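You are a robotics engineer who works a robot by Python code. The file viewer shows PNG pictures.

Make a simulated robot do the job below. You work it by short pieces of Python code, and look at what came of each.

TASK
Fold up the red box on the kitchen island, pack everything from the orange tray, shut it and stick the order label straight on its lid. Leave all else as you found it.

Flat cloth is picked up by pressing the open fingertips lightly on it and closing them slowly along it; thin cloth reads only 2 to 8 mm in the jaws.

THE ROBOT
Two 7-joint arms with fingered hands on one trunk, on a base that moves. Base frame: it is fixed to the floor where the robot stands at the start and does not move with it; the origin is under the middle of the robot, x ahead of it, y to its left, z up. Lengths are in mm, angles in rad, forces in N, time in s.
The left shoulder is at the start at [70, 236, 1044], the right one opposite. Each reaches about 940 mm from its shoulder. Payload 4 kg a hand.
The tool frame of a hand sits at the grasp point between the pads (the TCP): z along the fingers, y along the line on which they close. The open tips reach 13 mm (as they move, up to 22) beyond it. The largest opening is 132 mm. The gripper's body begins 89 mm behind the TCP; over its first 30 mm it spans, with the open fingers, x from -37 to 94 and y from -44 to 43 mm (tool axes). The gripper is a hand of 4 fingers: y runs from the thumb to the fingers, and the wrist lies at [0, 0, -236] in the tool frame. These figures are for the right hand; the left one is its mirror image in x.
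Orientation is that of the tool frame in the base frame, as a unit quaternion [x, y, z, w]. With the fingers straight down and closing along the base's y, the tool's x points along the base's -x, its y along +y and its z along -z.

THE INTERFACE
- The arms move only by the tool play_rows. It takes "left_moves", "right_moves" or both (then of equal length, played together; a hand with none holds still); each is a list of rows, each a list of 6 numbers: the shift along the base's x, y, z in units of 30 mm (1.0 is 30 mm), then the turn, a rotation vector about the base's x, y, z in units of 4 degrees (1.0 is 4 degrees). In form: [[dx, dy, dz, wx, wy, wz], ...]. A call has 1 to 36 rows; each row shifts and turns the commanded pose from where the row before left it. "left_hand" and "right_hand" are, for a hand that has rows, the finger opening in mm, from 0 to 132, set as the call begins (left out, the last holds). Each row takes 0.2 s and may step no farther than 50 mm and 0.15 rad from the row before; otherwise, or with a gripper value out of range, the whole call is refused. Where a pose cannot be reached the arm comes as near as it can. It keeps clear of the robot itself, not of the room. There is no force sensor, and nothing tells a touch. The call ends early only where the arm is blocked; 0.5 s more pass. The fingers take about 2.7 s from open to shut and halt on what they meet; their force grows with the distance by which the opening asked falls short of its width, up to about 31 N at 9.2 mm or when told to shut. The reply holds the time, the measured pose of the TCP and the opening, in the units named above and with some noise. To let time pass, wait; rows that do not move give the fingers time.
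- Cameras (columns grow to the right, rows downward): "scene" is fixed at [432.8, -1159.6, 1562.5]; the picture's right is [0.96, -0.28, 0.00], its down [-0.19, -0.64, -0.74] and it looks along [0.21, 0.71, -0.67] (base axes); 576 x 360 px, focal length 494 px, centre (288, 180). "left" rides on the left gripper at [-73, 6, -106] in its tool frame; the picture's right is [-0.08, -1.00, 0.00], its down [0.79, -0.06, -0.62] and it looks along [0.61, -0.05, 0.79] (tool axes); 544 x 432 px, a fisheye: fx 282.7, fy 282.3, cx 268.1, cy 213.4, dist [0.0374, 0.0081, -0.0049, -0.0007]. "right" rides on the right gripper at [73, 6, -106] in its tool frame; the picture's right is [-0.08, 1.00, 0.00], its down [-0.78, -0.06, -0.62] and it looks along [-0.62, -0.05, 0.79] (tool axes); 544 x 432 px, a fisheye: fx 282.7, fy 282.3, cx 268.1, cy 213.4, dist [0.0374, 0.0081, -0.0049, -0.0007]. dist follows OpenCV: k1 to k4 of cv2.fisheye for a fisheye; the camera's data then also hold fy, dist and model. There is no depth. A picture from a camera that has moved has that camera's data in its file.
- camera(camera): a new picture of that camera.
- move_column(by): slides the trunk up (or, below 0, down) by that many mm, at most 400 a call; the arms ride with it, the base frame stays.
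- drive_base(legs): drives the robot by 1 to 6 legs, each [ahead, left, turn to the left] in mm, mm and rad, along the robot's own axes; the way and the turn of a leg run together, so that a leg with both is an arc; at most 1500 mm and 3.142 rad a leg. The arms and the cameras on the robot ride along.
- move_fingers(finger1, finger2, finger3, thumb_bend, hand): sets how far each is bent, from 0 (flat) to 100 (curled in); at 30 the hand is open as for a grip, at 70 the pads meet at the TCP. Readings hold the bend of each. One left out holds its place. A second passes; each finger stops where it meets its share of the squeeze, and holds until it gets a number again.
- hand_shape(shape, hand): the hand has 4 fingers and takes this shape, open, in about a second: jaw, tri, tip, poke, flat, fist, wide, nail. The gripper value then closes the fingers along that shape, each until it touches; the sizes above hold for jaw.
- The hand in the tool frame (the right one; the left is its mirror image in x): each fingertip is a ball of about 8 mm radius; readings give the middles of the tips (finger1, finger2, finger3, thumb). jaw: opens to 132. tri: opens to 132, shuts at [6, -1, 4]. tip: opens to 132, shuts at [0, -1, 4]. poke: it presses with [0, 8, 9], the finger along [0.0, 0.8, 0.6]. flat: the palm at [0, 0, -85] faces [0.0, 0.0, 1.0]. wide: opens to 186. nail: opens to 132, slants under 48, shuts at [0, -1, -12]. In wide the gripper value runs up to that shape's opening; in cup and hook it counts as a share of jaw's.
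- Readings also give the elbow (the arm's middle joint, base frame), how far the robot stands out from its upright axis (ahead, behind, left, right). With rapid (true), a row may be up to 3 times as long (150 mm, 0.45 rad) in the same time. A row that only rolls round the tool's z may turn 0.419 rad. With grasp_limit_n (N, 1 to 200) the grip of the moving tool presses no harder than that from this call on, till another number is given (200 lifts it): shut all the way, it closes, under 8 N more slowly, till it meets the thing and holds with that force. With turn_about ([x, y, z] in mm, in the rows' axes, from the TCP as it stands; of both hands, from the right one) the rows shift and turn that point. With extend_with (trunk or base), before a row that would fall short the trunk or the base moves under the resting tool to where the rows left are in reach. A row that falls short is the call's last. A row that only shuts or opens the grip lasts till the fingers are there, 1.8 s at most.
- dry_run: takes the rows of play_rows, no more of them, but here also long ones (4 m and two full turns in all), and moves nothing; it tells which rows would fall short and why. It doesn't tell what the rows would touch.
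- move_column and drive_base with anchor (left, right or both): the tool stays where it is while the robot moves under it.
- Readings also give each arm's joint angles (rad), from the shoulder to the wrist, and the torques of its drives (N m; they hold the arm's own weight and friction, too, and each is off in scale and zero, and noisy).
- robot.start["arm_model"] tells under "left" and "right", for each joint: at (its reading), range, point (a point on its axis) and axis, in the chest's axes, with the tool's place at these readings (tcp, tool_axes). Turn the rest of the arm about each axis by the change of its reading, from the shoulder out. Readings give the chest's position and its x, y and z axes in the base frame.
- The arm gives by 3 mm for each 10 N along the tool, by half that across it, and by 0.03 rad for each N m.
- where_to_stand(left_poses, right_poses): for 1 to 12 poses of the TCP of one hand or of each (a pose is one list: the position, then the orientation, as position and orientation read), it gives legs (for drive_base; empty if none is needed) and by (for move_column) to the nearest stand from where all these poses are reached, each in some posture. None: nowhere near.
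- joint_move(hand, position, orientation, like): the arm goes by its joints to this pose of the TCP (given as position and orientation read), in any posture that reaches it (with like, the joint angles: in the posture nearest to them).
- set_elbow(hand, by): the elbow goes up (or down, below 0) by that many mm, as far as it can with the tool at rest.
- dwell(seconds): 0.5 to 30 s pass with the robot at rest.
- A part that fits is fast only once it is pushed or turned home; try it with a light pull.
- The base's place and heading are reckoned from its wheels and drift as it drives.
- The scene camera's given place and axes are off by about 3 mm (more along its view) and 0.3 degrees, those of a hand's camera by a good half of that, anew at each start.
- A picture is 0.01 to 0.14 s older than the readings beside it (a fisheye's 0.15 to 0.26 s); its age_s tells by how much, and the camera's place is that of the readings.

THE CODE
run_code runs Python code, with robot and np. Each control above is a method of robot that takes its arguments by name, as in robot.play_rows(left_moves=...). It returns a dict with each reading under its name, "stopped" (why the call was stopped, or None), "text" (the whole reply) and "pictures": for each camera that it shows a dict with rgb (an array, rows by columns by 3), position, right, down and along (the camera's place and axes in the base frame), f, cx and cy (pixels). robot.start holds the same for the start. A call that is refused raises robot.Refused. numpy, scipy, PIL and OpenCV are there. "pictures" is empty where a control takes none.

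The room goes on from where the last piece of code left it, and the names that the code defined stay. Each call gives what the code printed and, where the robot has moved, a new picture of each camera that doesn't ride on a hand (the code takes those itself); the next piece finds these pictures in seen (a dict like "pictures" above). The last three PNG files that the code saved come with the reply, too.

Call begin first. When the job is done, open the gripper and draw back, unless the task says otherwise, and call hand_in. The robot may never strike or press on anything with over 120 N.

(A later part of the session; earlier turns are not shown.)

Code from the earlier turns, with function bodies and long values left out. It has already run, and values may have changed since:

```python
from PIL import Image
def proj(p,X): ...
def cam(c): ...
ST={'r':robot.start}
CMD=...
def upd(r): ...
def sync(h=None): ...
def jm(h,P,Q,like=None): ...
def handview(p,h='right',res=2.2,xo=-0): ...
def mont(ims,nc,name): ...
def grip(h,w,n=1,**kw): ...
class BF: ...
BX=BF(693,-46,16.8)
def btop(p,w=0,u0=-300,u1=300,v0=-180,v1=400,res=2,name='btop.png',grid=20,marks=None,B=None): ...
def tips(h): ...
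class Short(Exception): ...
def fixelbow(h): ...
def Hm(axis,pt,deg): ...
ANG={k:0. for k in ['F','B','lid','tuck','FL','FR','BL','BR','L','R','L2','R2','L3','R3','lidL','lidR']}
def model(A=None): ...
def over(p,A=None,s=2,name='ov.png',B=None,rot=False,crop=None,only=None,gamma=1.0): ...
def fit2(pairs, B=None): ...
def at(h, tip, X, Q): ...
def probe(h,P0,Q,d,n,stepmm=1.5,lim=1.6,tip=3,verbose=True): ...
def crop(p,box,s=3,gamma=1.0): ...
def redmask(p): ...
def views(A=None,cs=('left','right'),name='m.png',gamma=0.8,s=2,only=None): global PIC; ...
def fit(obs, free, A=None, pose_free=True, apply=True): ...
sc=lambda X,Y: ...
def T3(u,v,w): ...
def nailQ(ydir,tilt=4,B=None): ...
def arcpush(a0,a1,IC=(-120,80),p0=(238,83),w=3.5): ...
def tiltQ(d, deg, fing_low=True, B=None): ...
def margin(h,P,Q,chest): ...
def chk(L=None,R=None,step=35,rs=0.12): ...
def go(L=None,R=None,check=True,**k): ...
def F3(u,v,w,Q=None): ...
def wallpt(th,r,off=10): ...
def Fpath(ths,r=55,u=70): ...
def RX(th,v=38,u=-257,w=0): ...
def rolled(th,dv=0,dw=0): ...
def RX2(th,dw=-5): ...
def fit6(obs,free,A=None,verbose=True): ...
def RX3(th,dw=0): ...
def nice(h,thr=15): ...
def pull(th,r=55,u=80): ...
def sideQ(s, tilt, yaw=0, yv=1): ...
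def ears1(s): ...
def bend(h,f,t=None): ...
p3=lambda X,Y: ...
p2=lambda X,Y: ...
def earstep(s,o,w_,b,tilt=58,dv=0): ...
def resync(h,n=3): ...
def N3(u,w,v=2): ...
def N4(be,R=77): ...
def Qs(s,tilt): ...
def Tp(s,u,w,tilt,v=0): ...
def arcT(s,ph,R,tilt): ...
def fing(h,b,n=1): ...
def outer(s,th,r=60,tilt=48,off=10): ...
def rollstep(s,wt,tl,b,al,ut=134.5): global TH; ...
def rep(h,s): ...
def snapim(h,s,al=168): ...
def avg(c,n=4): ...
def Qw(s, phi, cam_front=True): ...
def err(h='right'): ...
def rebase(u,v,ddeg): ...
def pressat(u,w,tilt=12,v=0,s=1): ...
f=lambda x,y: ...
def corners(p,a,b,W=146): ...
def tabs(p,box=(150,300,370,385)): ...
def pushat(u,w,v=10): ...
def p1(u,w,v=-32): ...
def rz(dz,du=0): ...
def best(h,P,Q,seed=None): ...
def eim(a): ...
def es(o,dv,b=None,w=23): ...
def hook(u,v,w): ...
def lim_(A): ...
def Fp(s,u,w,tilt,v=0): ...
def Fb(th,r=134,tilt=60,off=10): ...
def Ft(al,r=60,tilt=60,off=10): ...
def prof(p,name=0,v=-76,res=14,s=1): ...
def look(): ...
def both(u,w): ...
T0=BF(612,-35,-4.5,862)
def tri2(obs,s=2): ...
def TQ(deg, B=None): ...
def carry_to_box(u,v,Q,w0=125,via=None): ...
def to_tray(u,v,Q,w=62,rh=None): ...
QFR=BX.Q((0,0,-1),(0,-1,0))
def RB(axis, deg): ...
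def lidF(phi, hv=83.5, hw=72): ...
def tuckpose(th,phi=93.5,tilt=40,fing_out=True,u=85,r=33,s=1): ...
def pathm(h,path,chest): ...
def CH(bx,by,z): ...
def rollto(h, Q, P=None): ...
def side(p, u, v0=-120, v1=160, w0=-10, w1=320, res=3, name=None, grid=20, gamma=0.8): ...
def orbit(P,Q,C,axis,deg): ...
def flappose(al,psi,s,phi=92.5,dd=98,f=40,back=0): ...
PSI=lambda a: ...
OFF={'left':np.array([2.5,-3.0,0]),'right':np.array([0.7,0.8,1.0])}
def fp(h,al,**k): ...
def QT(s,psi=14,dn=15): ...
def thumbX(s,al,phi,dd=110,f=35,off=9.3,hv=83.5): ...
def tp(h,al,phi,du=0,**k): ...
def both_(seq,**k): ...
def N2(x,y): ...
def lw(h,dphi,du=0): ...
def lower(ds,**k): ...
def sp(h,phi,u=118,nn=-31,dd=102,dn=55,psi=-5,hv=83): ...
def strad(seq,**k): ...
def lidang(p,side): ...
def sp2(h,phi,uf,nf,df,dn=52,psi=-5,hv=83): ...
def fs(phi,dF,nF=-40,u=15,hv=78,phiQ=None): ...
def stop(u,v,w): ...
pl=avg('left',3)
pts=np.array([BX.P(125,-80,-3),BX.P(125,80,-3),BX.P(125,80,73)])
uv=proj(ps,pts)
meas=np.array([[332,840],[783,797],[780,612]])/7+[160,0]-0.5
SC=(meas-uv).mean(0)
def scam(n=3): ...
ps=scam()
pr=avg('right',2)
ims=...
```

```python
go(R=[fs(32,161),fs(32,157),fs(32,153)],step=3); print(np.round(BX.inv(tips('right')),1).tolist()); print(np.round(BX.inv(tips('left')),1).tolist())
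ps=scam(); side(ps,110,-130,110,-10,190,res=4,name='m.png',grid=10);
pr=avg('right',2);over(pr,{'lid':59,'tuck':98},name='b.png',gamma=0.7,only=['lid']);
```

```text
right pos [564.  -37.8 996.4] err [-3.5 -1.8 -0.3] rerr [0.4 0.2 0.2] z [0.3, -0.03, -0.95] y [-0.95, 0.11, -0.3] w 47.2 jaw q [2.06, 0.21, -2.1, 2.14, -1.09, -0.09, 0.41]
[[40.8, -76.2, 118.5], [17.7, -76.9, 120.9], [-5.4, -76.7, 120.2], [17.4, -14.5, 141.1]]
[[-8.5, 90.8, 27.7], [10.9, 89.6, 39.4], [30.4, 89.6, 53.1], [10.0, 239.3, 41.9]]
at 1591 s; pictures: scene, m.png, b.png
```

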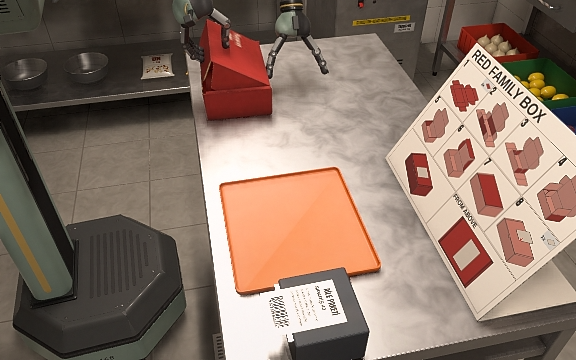

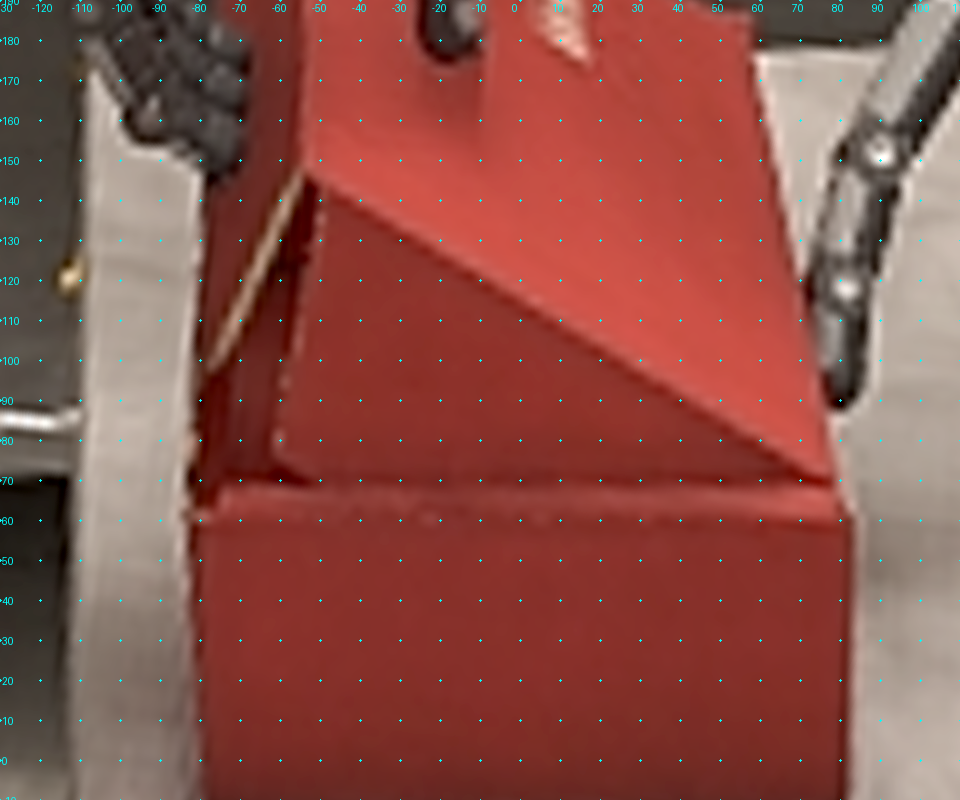

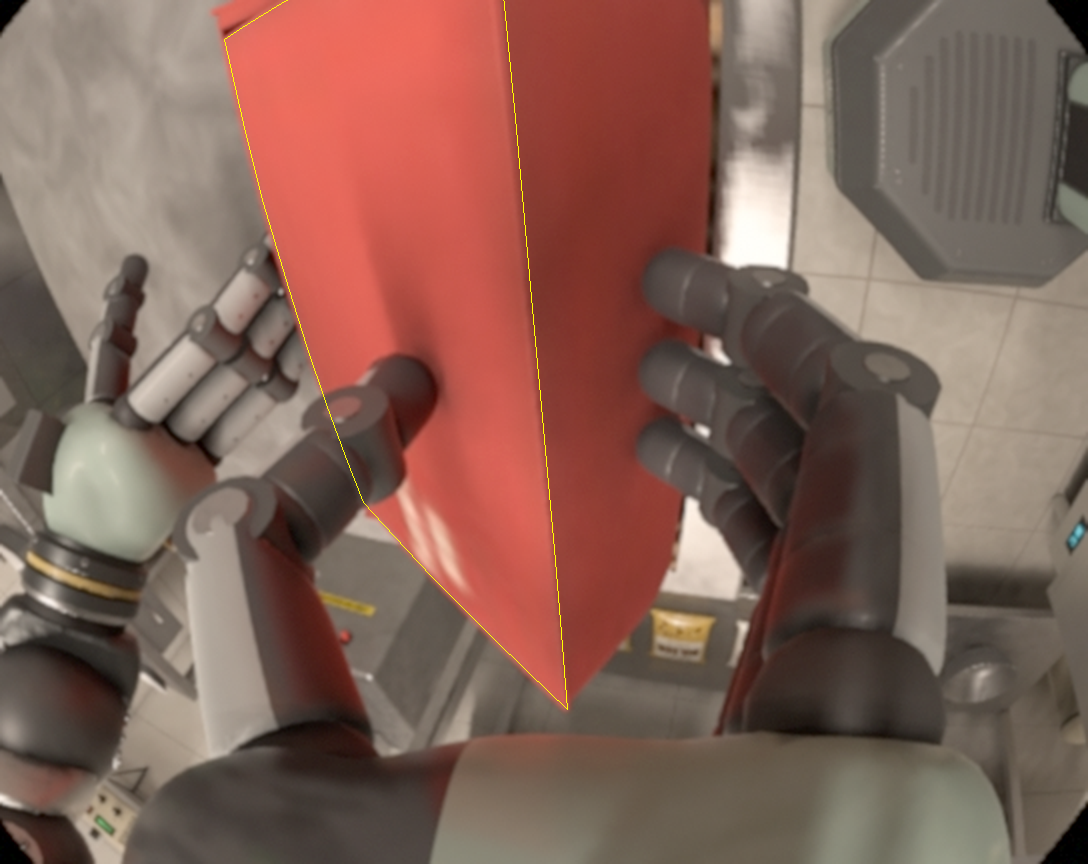

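```python
go(R=[fs(32,150.5),fs(31.5,148.5)],step=2); print(np.round(BX.inv(tips('right')),1).tolist())
ps=scam(); side(ps,110,-130,10,30,170,res=6,name='m.png',grid=10);
pr=avg('right',3);btop(pr,w=76,u0=-130,u1=130,v0=-110,v1=-50,res=5,name='b.png',grid=10);over(pr,{'lid':59,'tuck':102},name='c.png',gamma=0.6,only=[]);
```

```text
right pos [568.8 -36.6 992.4] err [-2.  -0.2 -0.9] rerr [0.2 0.3 0.3] z [0.31, -0.03, -0.95] y [-0.95, 0.11, -0.31] w 46.8 jaw q [2.06, 0.2, -2.1, 2.13, -1.09, -0.1, 0.4]
[[39.4, -72.0, 115.9], [15.9, -71.4, 115.6], [-7.4, -71.0, 115.9], [15.6, -9.9, 137.4]]
at 1593 s; pictures: scene, m.png, b.png, c.png
```

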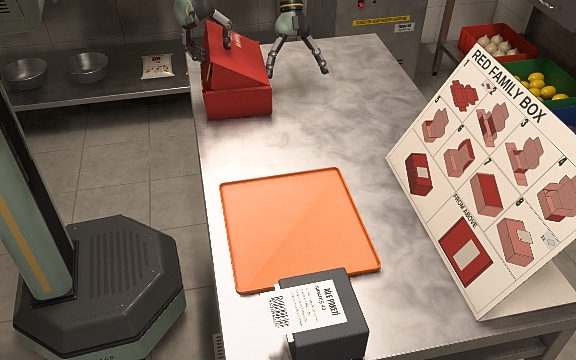

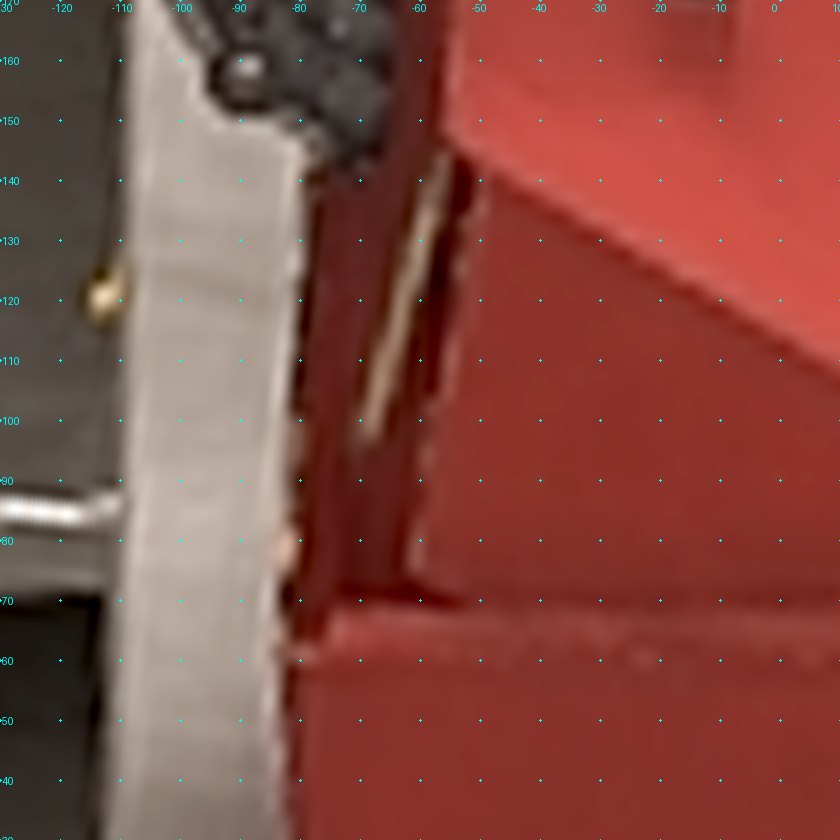

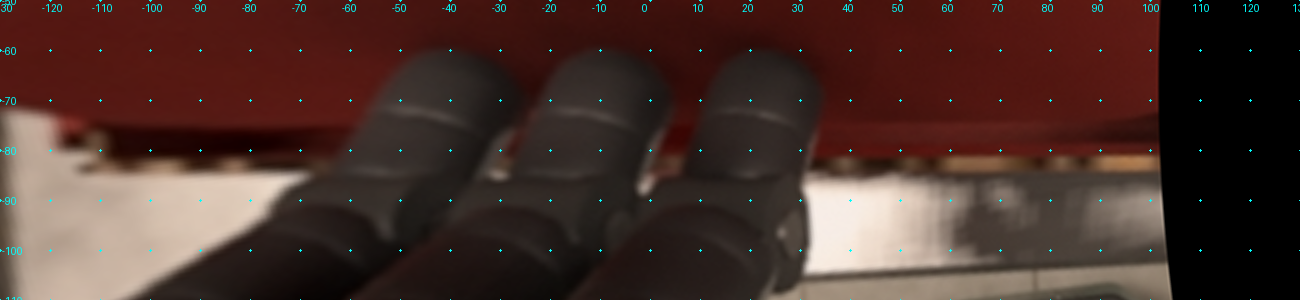

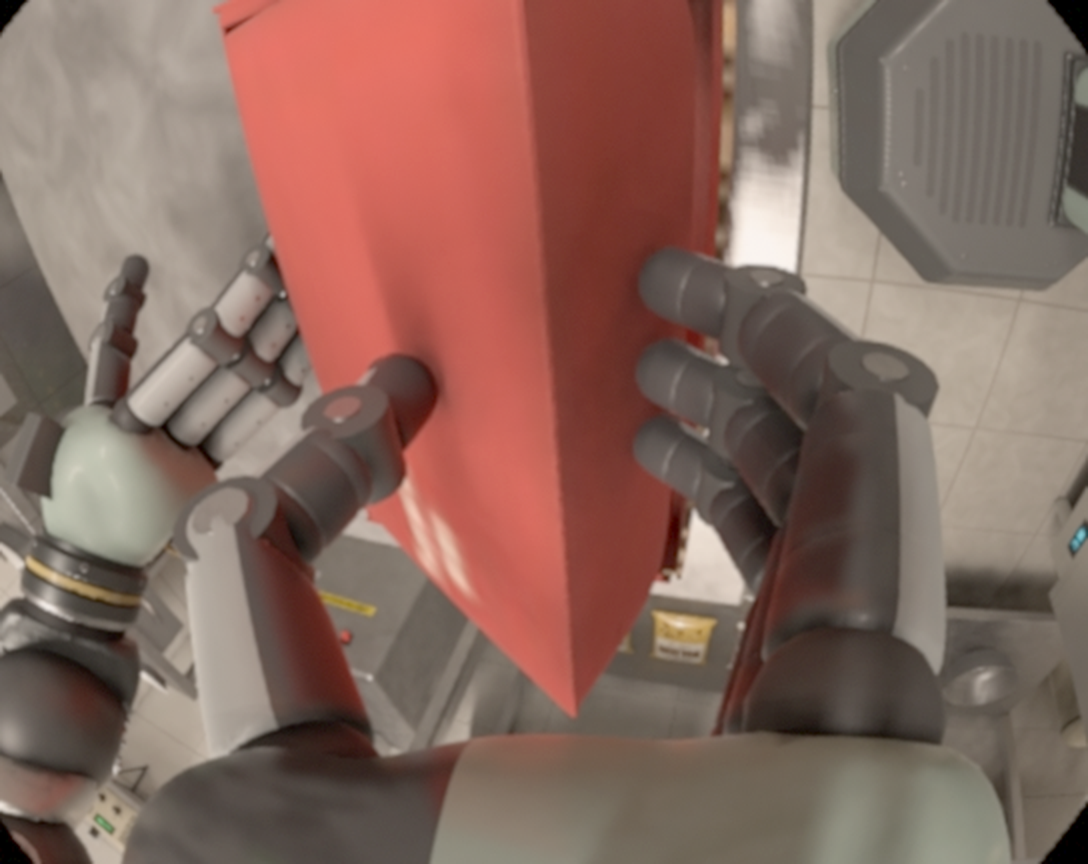

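```python
go(R=[fs(29.5,149),fs(27,149.5),fs(24.5,150.5),fs(22.5,151.5)],step=4); print(np.round(BX.inv(tips('right')),1).tolist())
ps=scam(); side(ps,110,-130,10,30,170,res=6,name='m.png',grid=10);
pr=avg('right',3);btop(pr,w=72,u0=-130,u1=130,v0=-110,v1=-50,res=5,name='b.png',grid=10);over(pr,name='c.png',gamma=0.6,only=[]);
```

```text
right pos [557.6 -36.4 975.1] err [-2.9 -1.2  0.1] rerr [ 0.1 -0.   0.1] z [0.45, -0.05, -0.89] y [-0.88, 0.1, -0.46] w 47.3 jaw q [2.04, 0.08, -2.15, 2.22, -1.14, -0.32, 0.61]
[[39.4, -79.6, 94.9], [17.0, -79.8, 93.9], [-6.5, -80.7, 93.7], [16.1, -22.6, 125.5]]
at 1595 s; pictures: scene, m.png, b.png, c.png
```

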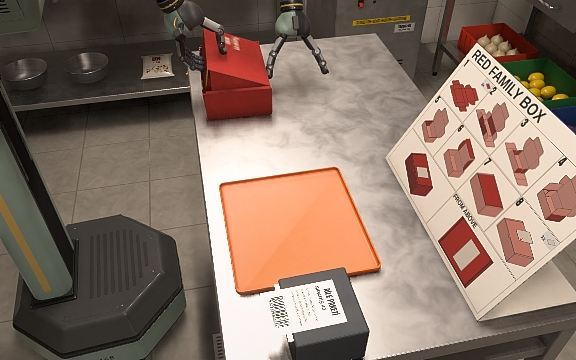

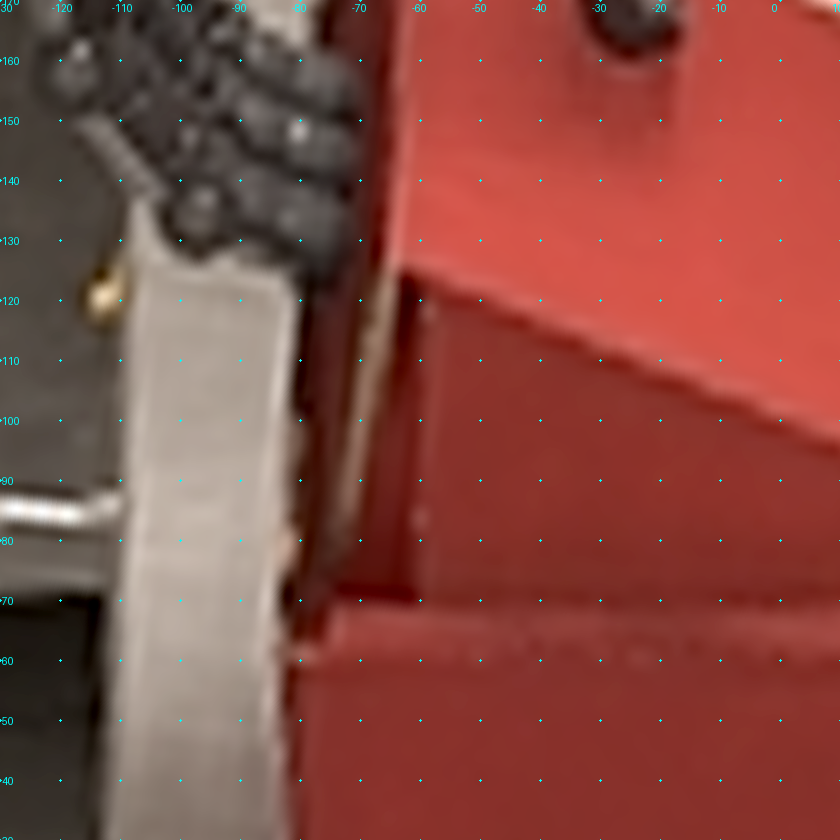

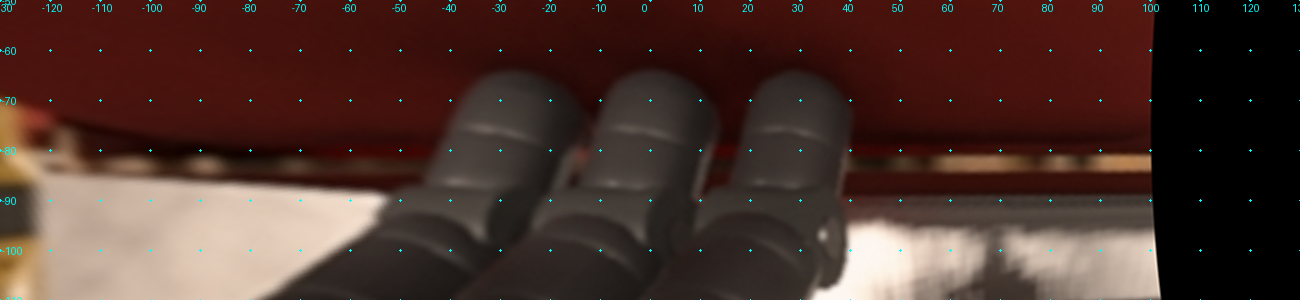

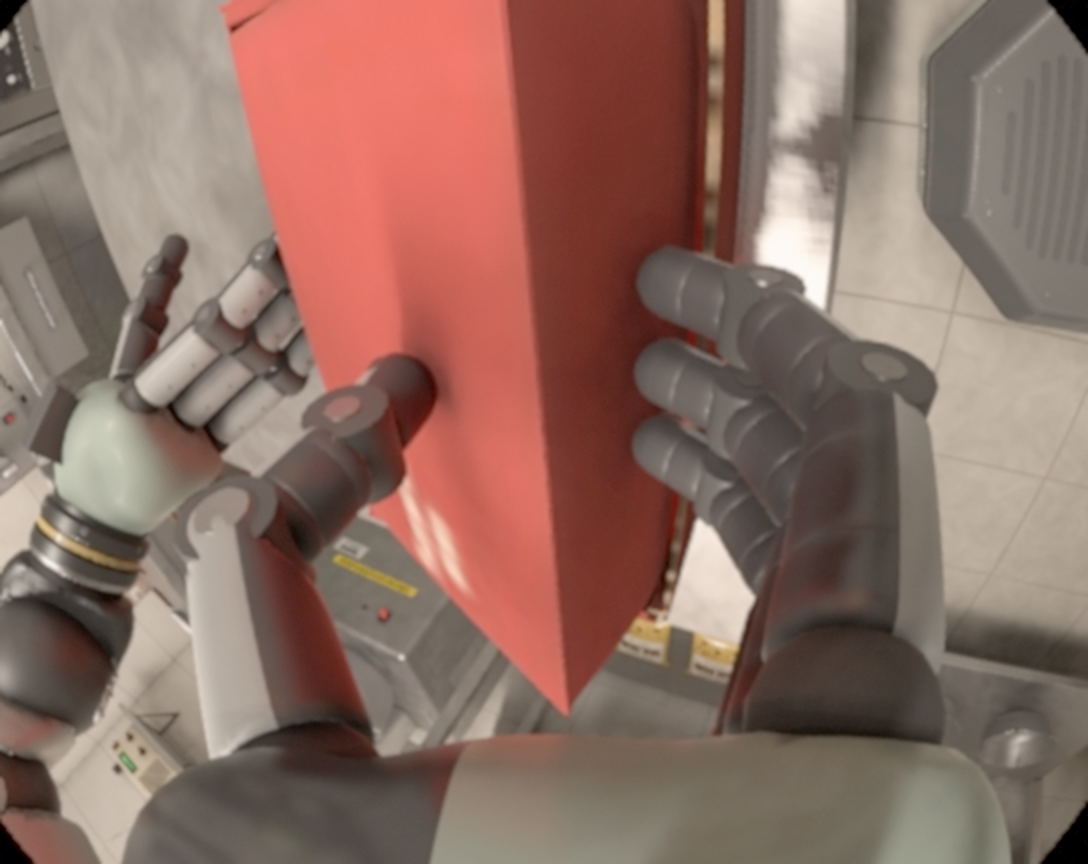

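```python
upd(robot.move_fingers(hand='right',finger1=33,finger2=33,finger3=33)); print(ST['r']['right_bend'],np.round(BX.inv(tips('right')),1).tolist())
PB,QB=CMD['right']; Xth=PB+QB.apply([0,-33,3.5]); Hh=BX.P(0,78,73)
def thp(dphi):
    X=Hh+RB((1,0,0),dphi).apply(Xth-Hh); return X-QB.apply([0,-33,3.5]),QB
go(R=[thp(a) for a in (2,4,6,8,10,12)],step=4); print(np.round(BX.inv(tips('right')),1).tolist(),ST['r']['right_fingertips'][3])
ps=scam(); side(ps,110,-130,110,-10,170,res=4,name='m.png',grid=10);
pr=cam('right');over(pr,name='c.png',gamma=0.7,only=[]);
```

```text
[34.0, 34.0, 34.0, 45.0] [[38.9, -108.6, 75.0], [15.6, -107.6, 75.1], [-7.1, -109.9, 74.7], [16.1, -19.3, 123.1]]
right pos [551.9 -34.7 953.5] err [ 0.  -0.5  0.1] rerr [ 0.1 -0.4  0.2] z [0.46, -0.05, -0.89] y [-0.88, 0.1, -0.46] w 91.6 fingers q [1.99, 0.04, -2.18, 2.21, -1.15, -0.38, 0.65]
[[38.2, -117.5, 55.2], [15.3, -115.8, 55.1], [-6.9, -117.6, 55.1], [15.2, -26.8, 104.9]] [-0.2, -35.8, 3.6]
at 1598 s; pictures: scene, m.png, c.png
```

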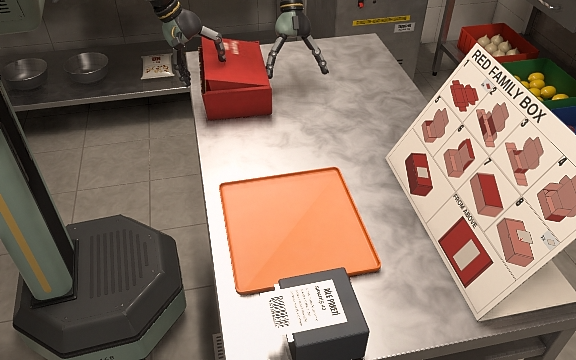

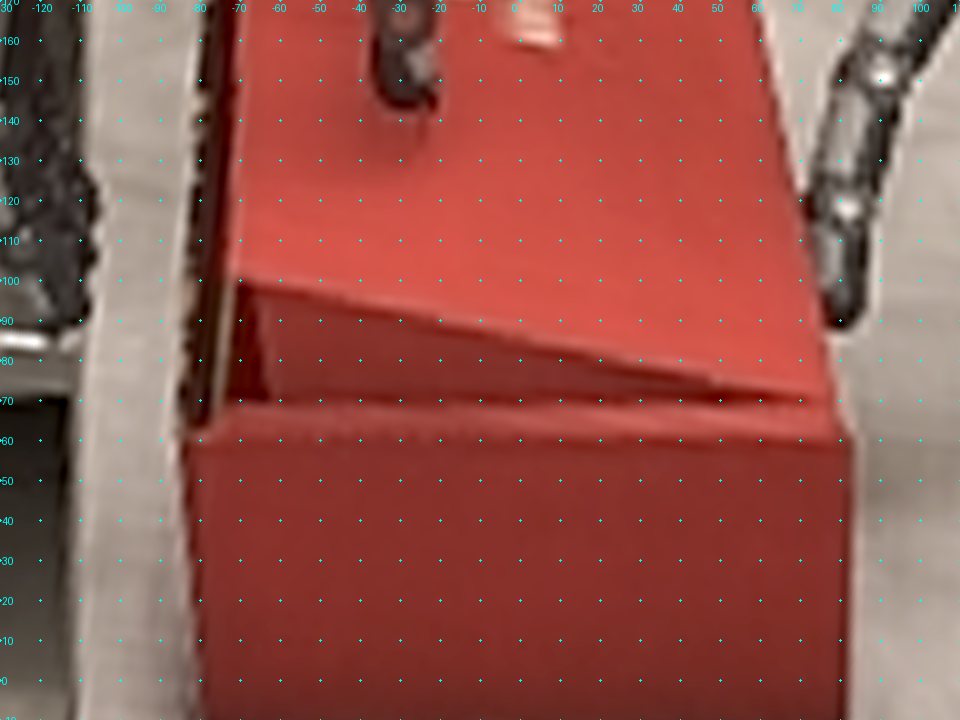

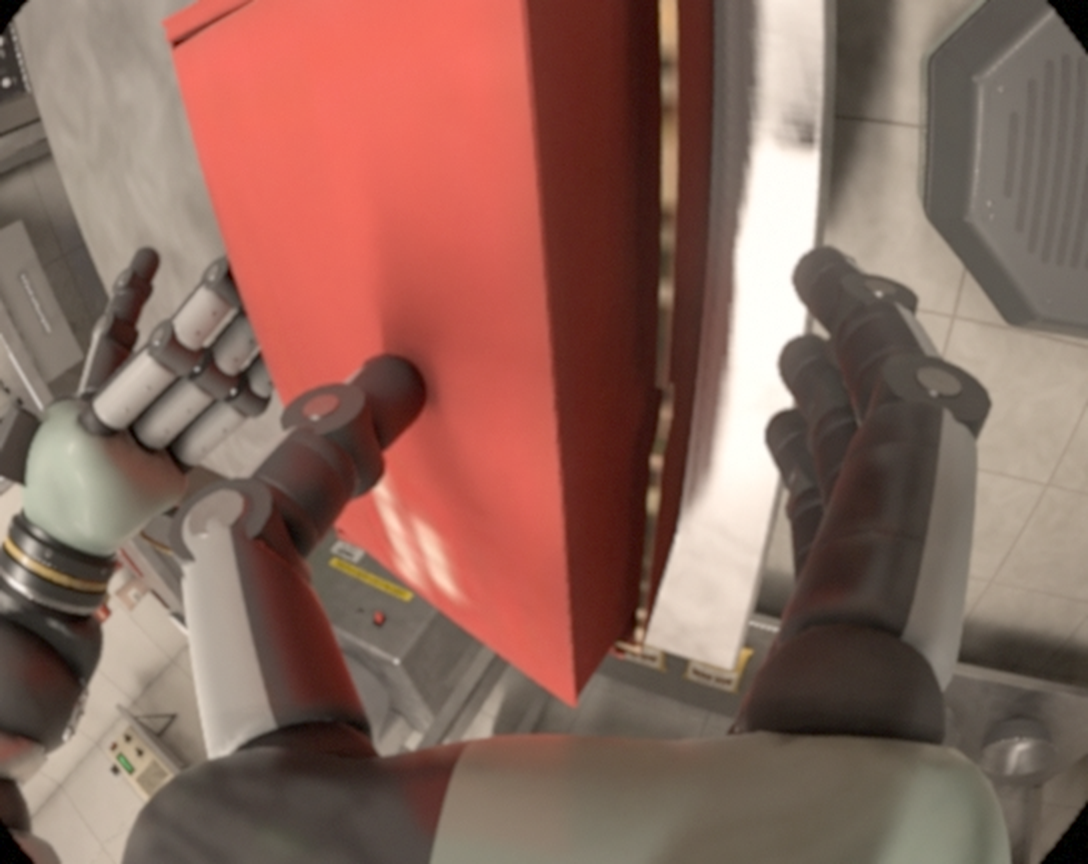

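```python
for a in ([14,16,18],[20,22],[23.5],[25]):
    go(R=[thp(x) for x in a],step=4,quiet=True); print(a[-1],err('right'),np.round(BX.inv(tips('right'))[3],1).tolist(),ST['r']['right_fingertips'][3],np.round(ST['r']['right_joint torques'][:4],1))
ps=scam(); side(ps,110,-130,110,-10,170,res=4,name='m.png',grid=10);
pr=cam('right');over(pr,name='c.png',gamma=0.7,only=[]);
```

```text
18 [0.1, -0.3, 0.2] [16.5, -28.9, 91.9] [-0.2, -35.8, 3.6] [15.2  0.1  6.7 -0.7]
22 [0.1, -0.2, 0.1] [16.9, -31.0, 83.3] [-0.2, -35.8, 3.6] [15.6  0.1  7.  -0.3]
23.5 [0.1, -0.2, 0.3] [15.3, -32.0, 81.2] [-0.2, -35.8, 3.6] [15.7 -0.   7.  -0. ]
25 [0.1, -0.4, 0.2] [16.6, -32.4, 79.9] [-0.2, -35.8, 3.6] [15.2  0.4  6.  -0.2]
at 1600 s; pictures: scene, m.png, c.png
```

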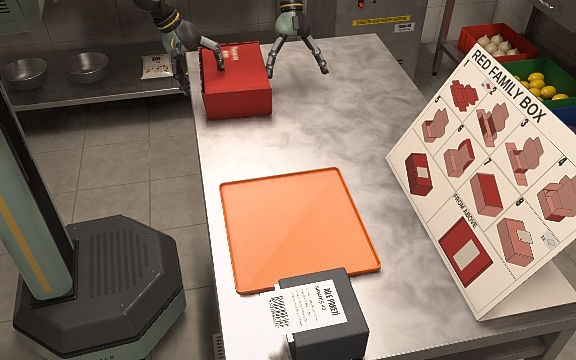

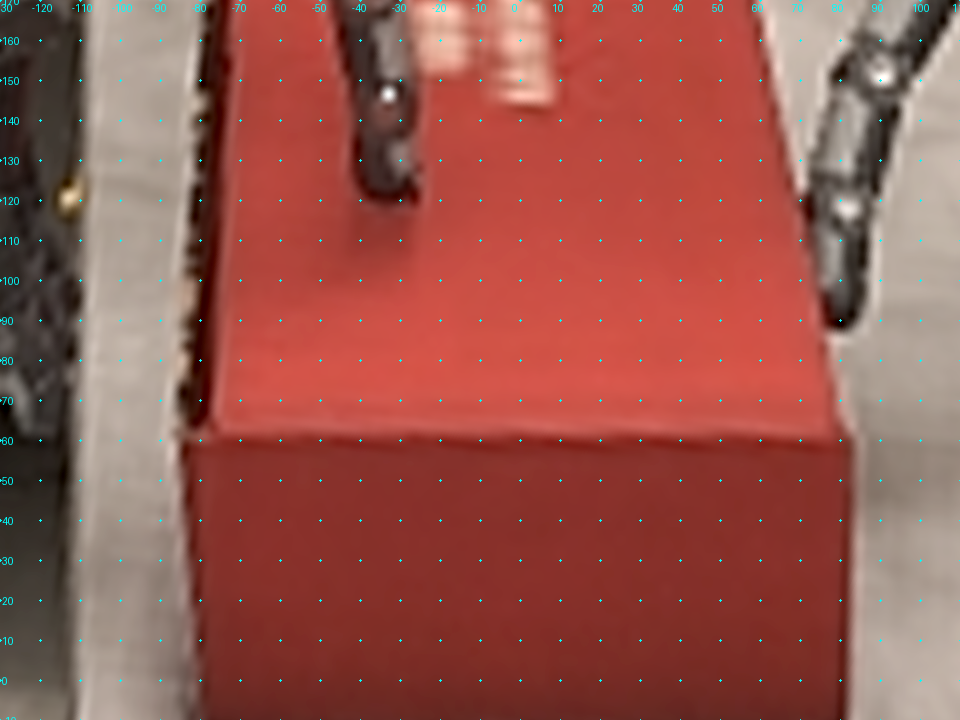

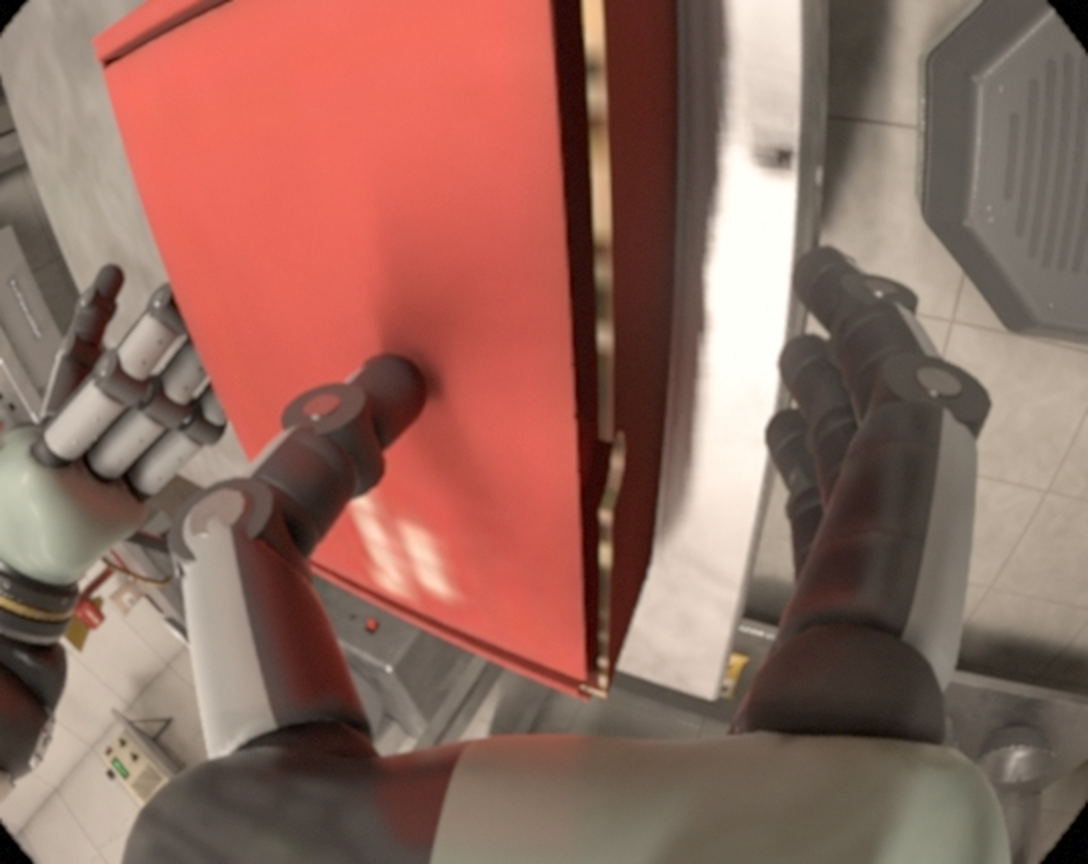

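```python
go(R=[thp(26.5)],step=4,quiet=True); print(err('right'),np.round(BX.inv(tips('right'))[3],1).tolist(),ST['r']['right_fingertips'][3],np.round(ST['r']['right_joint torques'][:4],1))
upd(robot.dwell(seconds=4))
go(R=[thp(x) for x in (25,23,21,19,17,15)],step=3); print(np.round(BX.inv(tips('right'))[3],1).tolist())
upd(robot.dwell(seconds=2))
ps=scam(); side(ps,110,-130,110,-10,170,res=4,name='m.png',grid=10);
pr=cam('right');over(pr,name='c.png',gamma=0.7,only=[]);
```

```text
[0.0, -0.8, 0.1] [16.3, -30.9, 80.4] [-0.3, -37.1, 3.2] [13.1  0.2  5.5 -0.3]
right pos [548.5 -36.  945.6] err [-1.9 -2.  -2.1] rerr [ 0.  -0.2  0.3] z [0.46, -0.05, -0.89] y [-0.88, 0.1, -0.46] w 90.4 fingers q [1.96, 0.04, -2.18, 2.21, -1.15, -0.4, 0.65]
[17.3, -31.4, 95.5]
at 1610 s; pictures: scene, m.png, c.png
```

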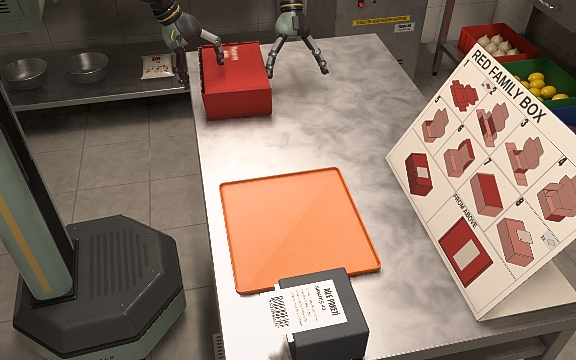

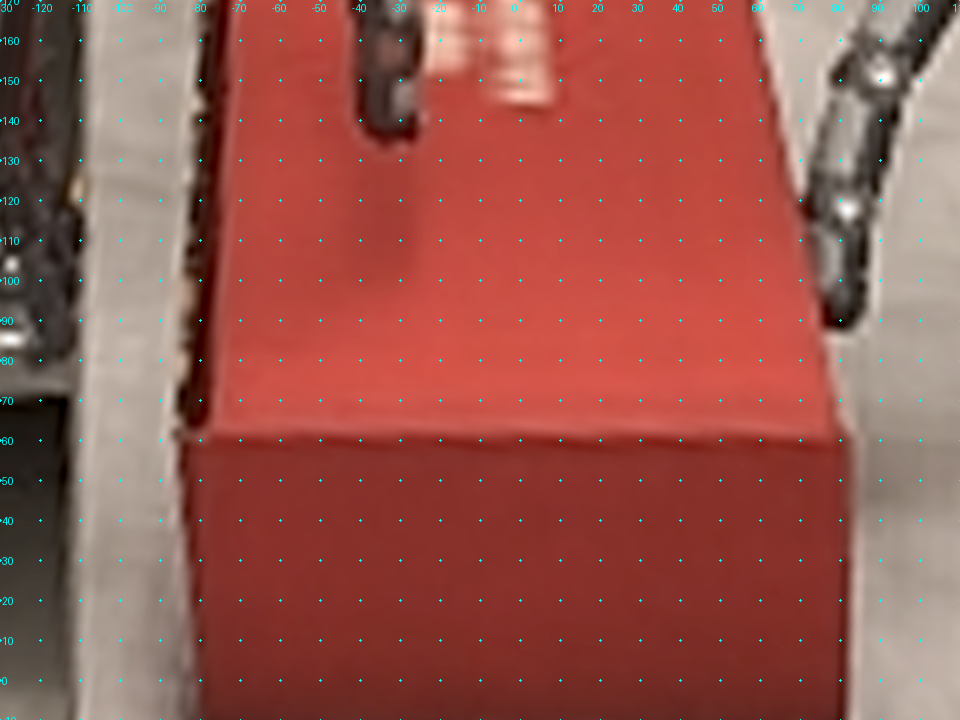

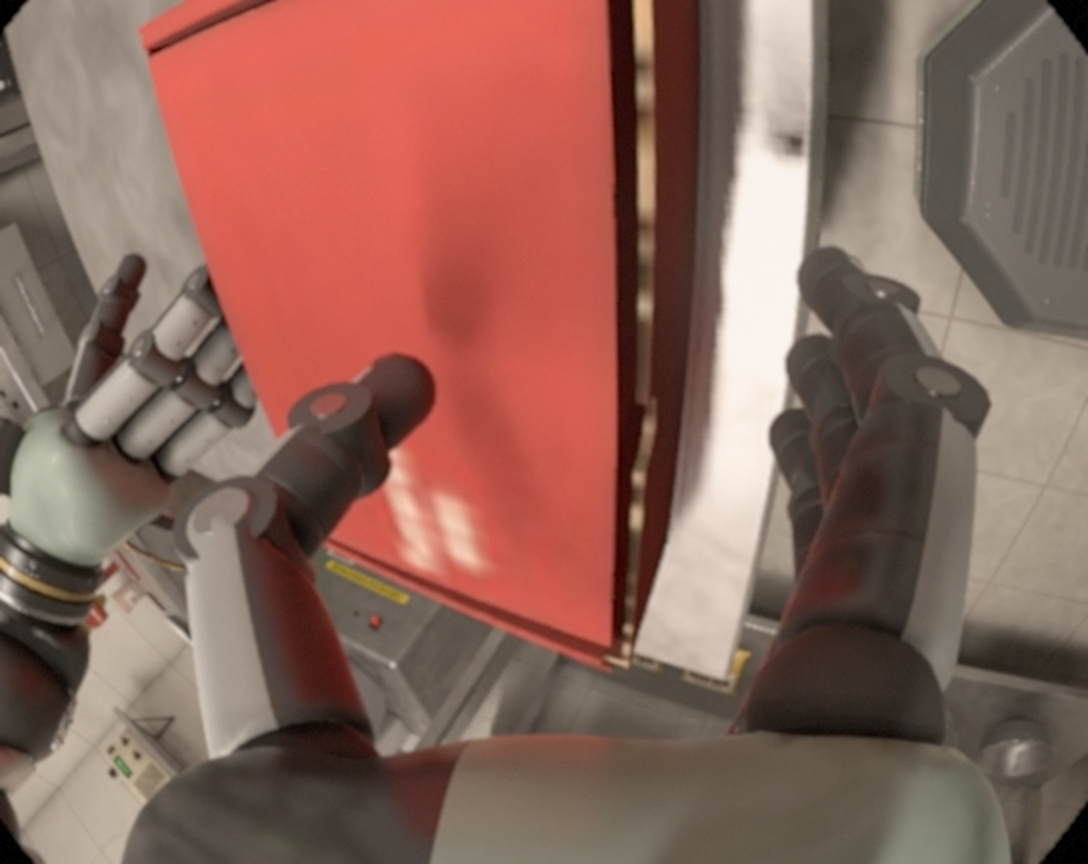

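```python
ANG.update(lid=91,tuck=88,B=90)
P,Q=CMD['right'];go(R=[(P+[0,0,70],Q)],L=[stop(12,105,45)],step=15,quiet=True)
upd(robot.hand_shape(shape='jaw',hand='right'))
go(R=[(BX.P(260,-10,220),QFR)],L=[stop(-60,110,150)],step=25,quiet=True);nice('right')
go(L=[(BX.P(-130,60,190),BX.Q((0.15,0,-1),(0,-1,0))),(BX.P(-60,0,170),BX.Q((0,0,-1),(0,-1,0)))]);nice('left')
pl=avg('left',3);over(pl,name='a.png',only=[],gamma=0.9);btop(pl,w=72,u0=-150,u1=150,v0=-110,v1=110,res=4,name='m.png');
```

```text
left pos [ 619.2   33.4 1031.8] err [-1.2  0.  -0.2] rerr [0.  0.2 0.3] z [-0.0, 0.0, -1.0] y [-0.99, 0.11, 0.0] w 131.0 jaw q [1.96, 0.18, -1.96, 1.64, -1.23, 0.36, -0.24]
elbow left 31 [2.07, 0.14, -2.11, 1.67, -1.06, 0.44, -0.18]
at 1619 s; pictures: scene, a.png, m.png
```

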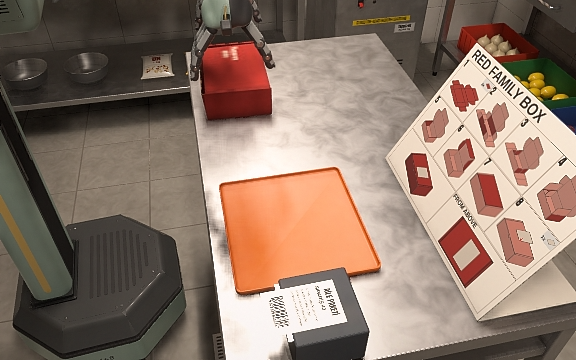

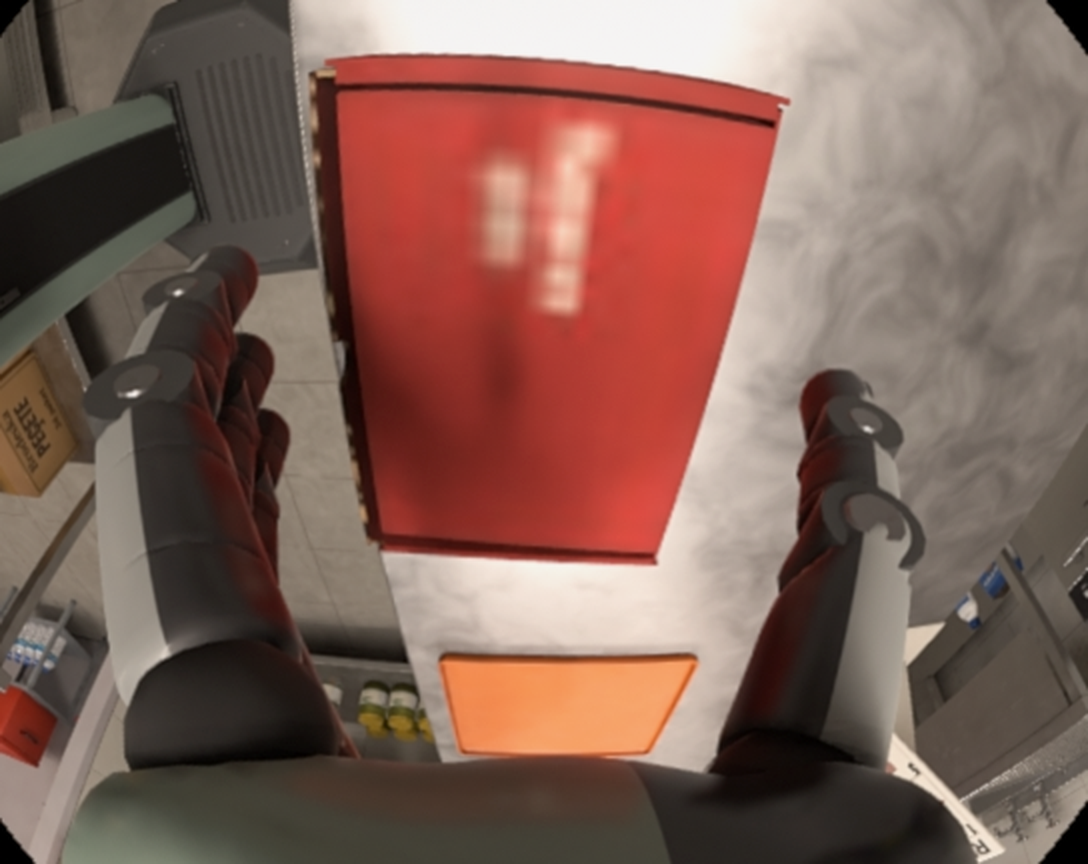

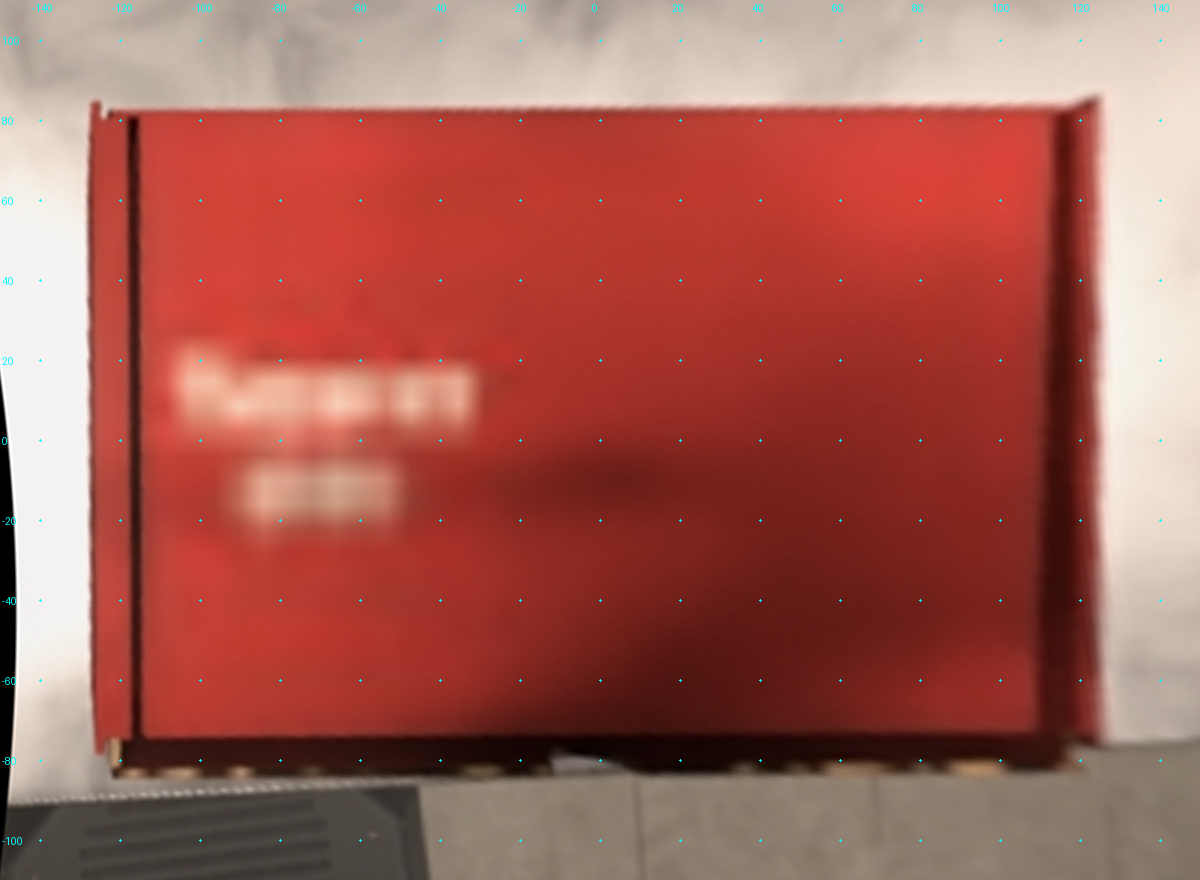

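```python
go(L=[(BX.P(-230,0,200),BX.Q((0,0,-1),(0,-1,0)))],quiet=True);nice('left')
go(R=[(T0.P(450,0,230),TQ(45))],quiet=True);nice('right')
go(R=[(T0.P(620,0,200),TQ(0))],quiet=True);nice('right')
go(R=[(T0.P(715,-10,170),TQ(0))],rh=132);nice('right')
pr=avg('right',3);over(pr,name='a.png',only=[]);btop(pr,w=75,u0=630,u1=810,v0=-110,v1=110,res=4,name='m.png',B=T0,grid=10);PR1=pr
ps=avg('scene',4); Image.fromarray(ps['rgb']).crop((245,255,385,360)).resize((1120,840),Image.LANCZOS).save('s.png')
```

```text
DRY: ['right hand would fall short: row 2, 3, 4, 6 (row 2: joint 3, 5 at its end (1 is at the shoulder); short by 25.0 mm and 0.105 rad; another posture of the arm reaches the last pose; with extend_with the robot looks for a place from which the rows are in reach)']
Traceback (most recent call last):
  File "code256", line 3, in <module>
    go(R=[(T0.P(620,0,200),TQ(0))],quiet=True);nice('right')
    ~~^^^^^^^^^^^^^^^^^^^^^^^^^^^^^^^^^^^^^^^^
  File "code41", line 13, in go
    if check and not chk(L,R): raise Short('dry')
                               ^^^^^^^^^^^^^^^^^^
Short: dry
at 1623 s; pictures: scene
```

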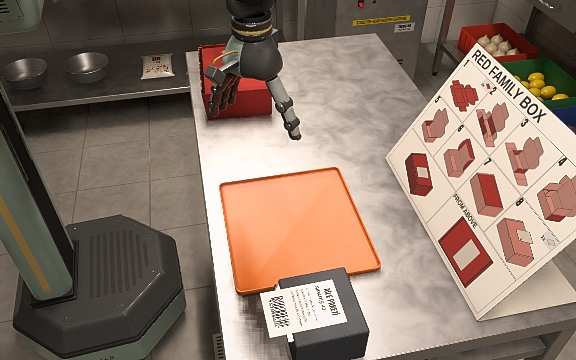

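```python
upd(robot.move_column(by=90));sync();nice('right')
Qv=T0.Q((0.2,0.05,-1),(-1,0,0))
go(R=[(T0.P(600,0,220),Qv)],quiet=True);nice('right')
go(R=[(T0.P(725,10,150),Qv)],rh=132);nice('right')
pr=avg('right',3);over(pr,name='a.png',only=[]);btop(pr,w=75,u0=630,u1=810,v0=-110,v1=110,res=4,name='m.png',B=T0,grid=10);PR1=pr
ps=avg('scene',4); Image.fromarray(ps['rgb']).crop((245,255,385,360)).resize((1120,840),Image.LANCZOS).save('s.png')
```

```text
right pos [ 564.4 -758.  1012.5] err [-0.7  0.5  0.5] rerr [-0.3  0.1 -0.3] z [0.03, -0.2, -0.98] y [0.09, 0.98, -0.2] w 131.8 jaw q [1.78, 1.19, -2.27, 0.84, -1.14, 0.2, -0.19]
elbow right -17 [1.6, 1.21, -1.94, 0.77, -1.22, 0.07, -0.3]
at 1629 s; pictures: scene, a.png, m.png, s.png
```

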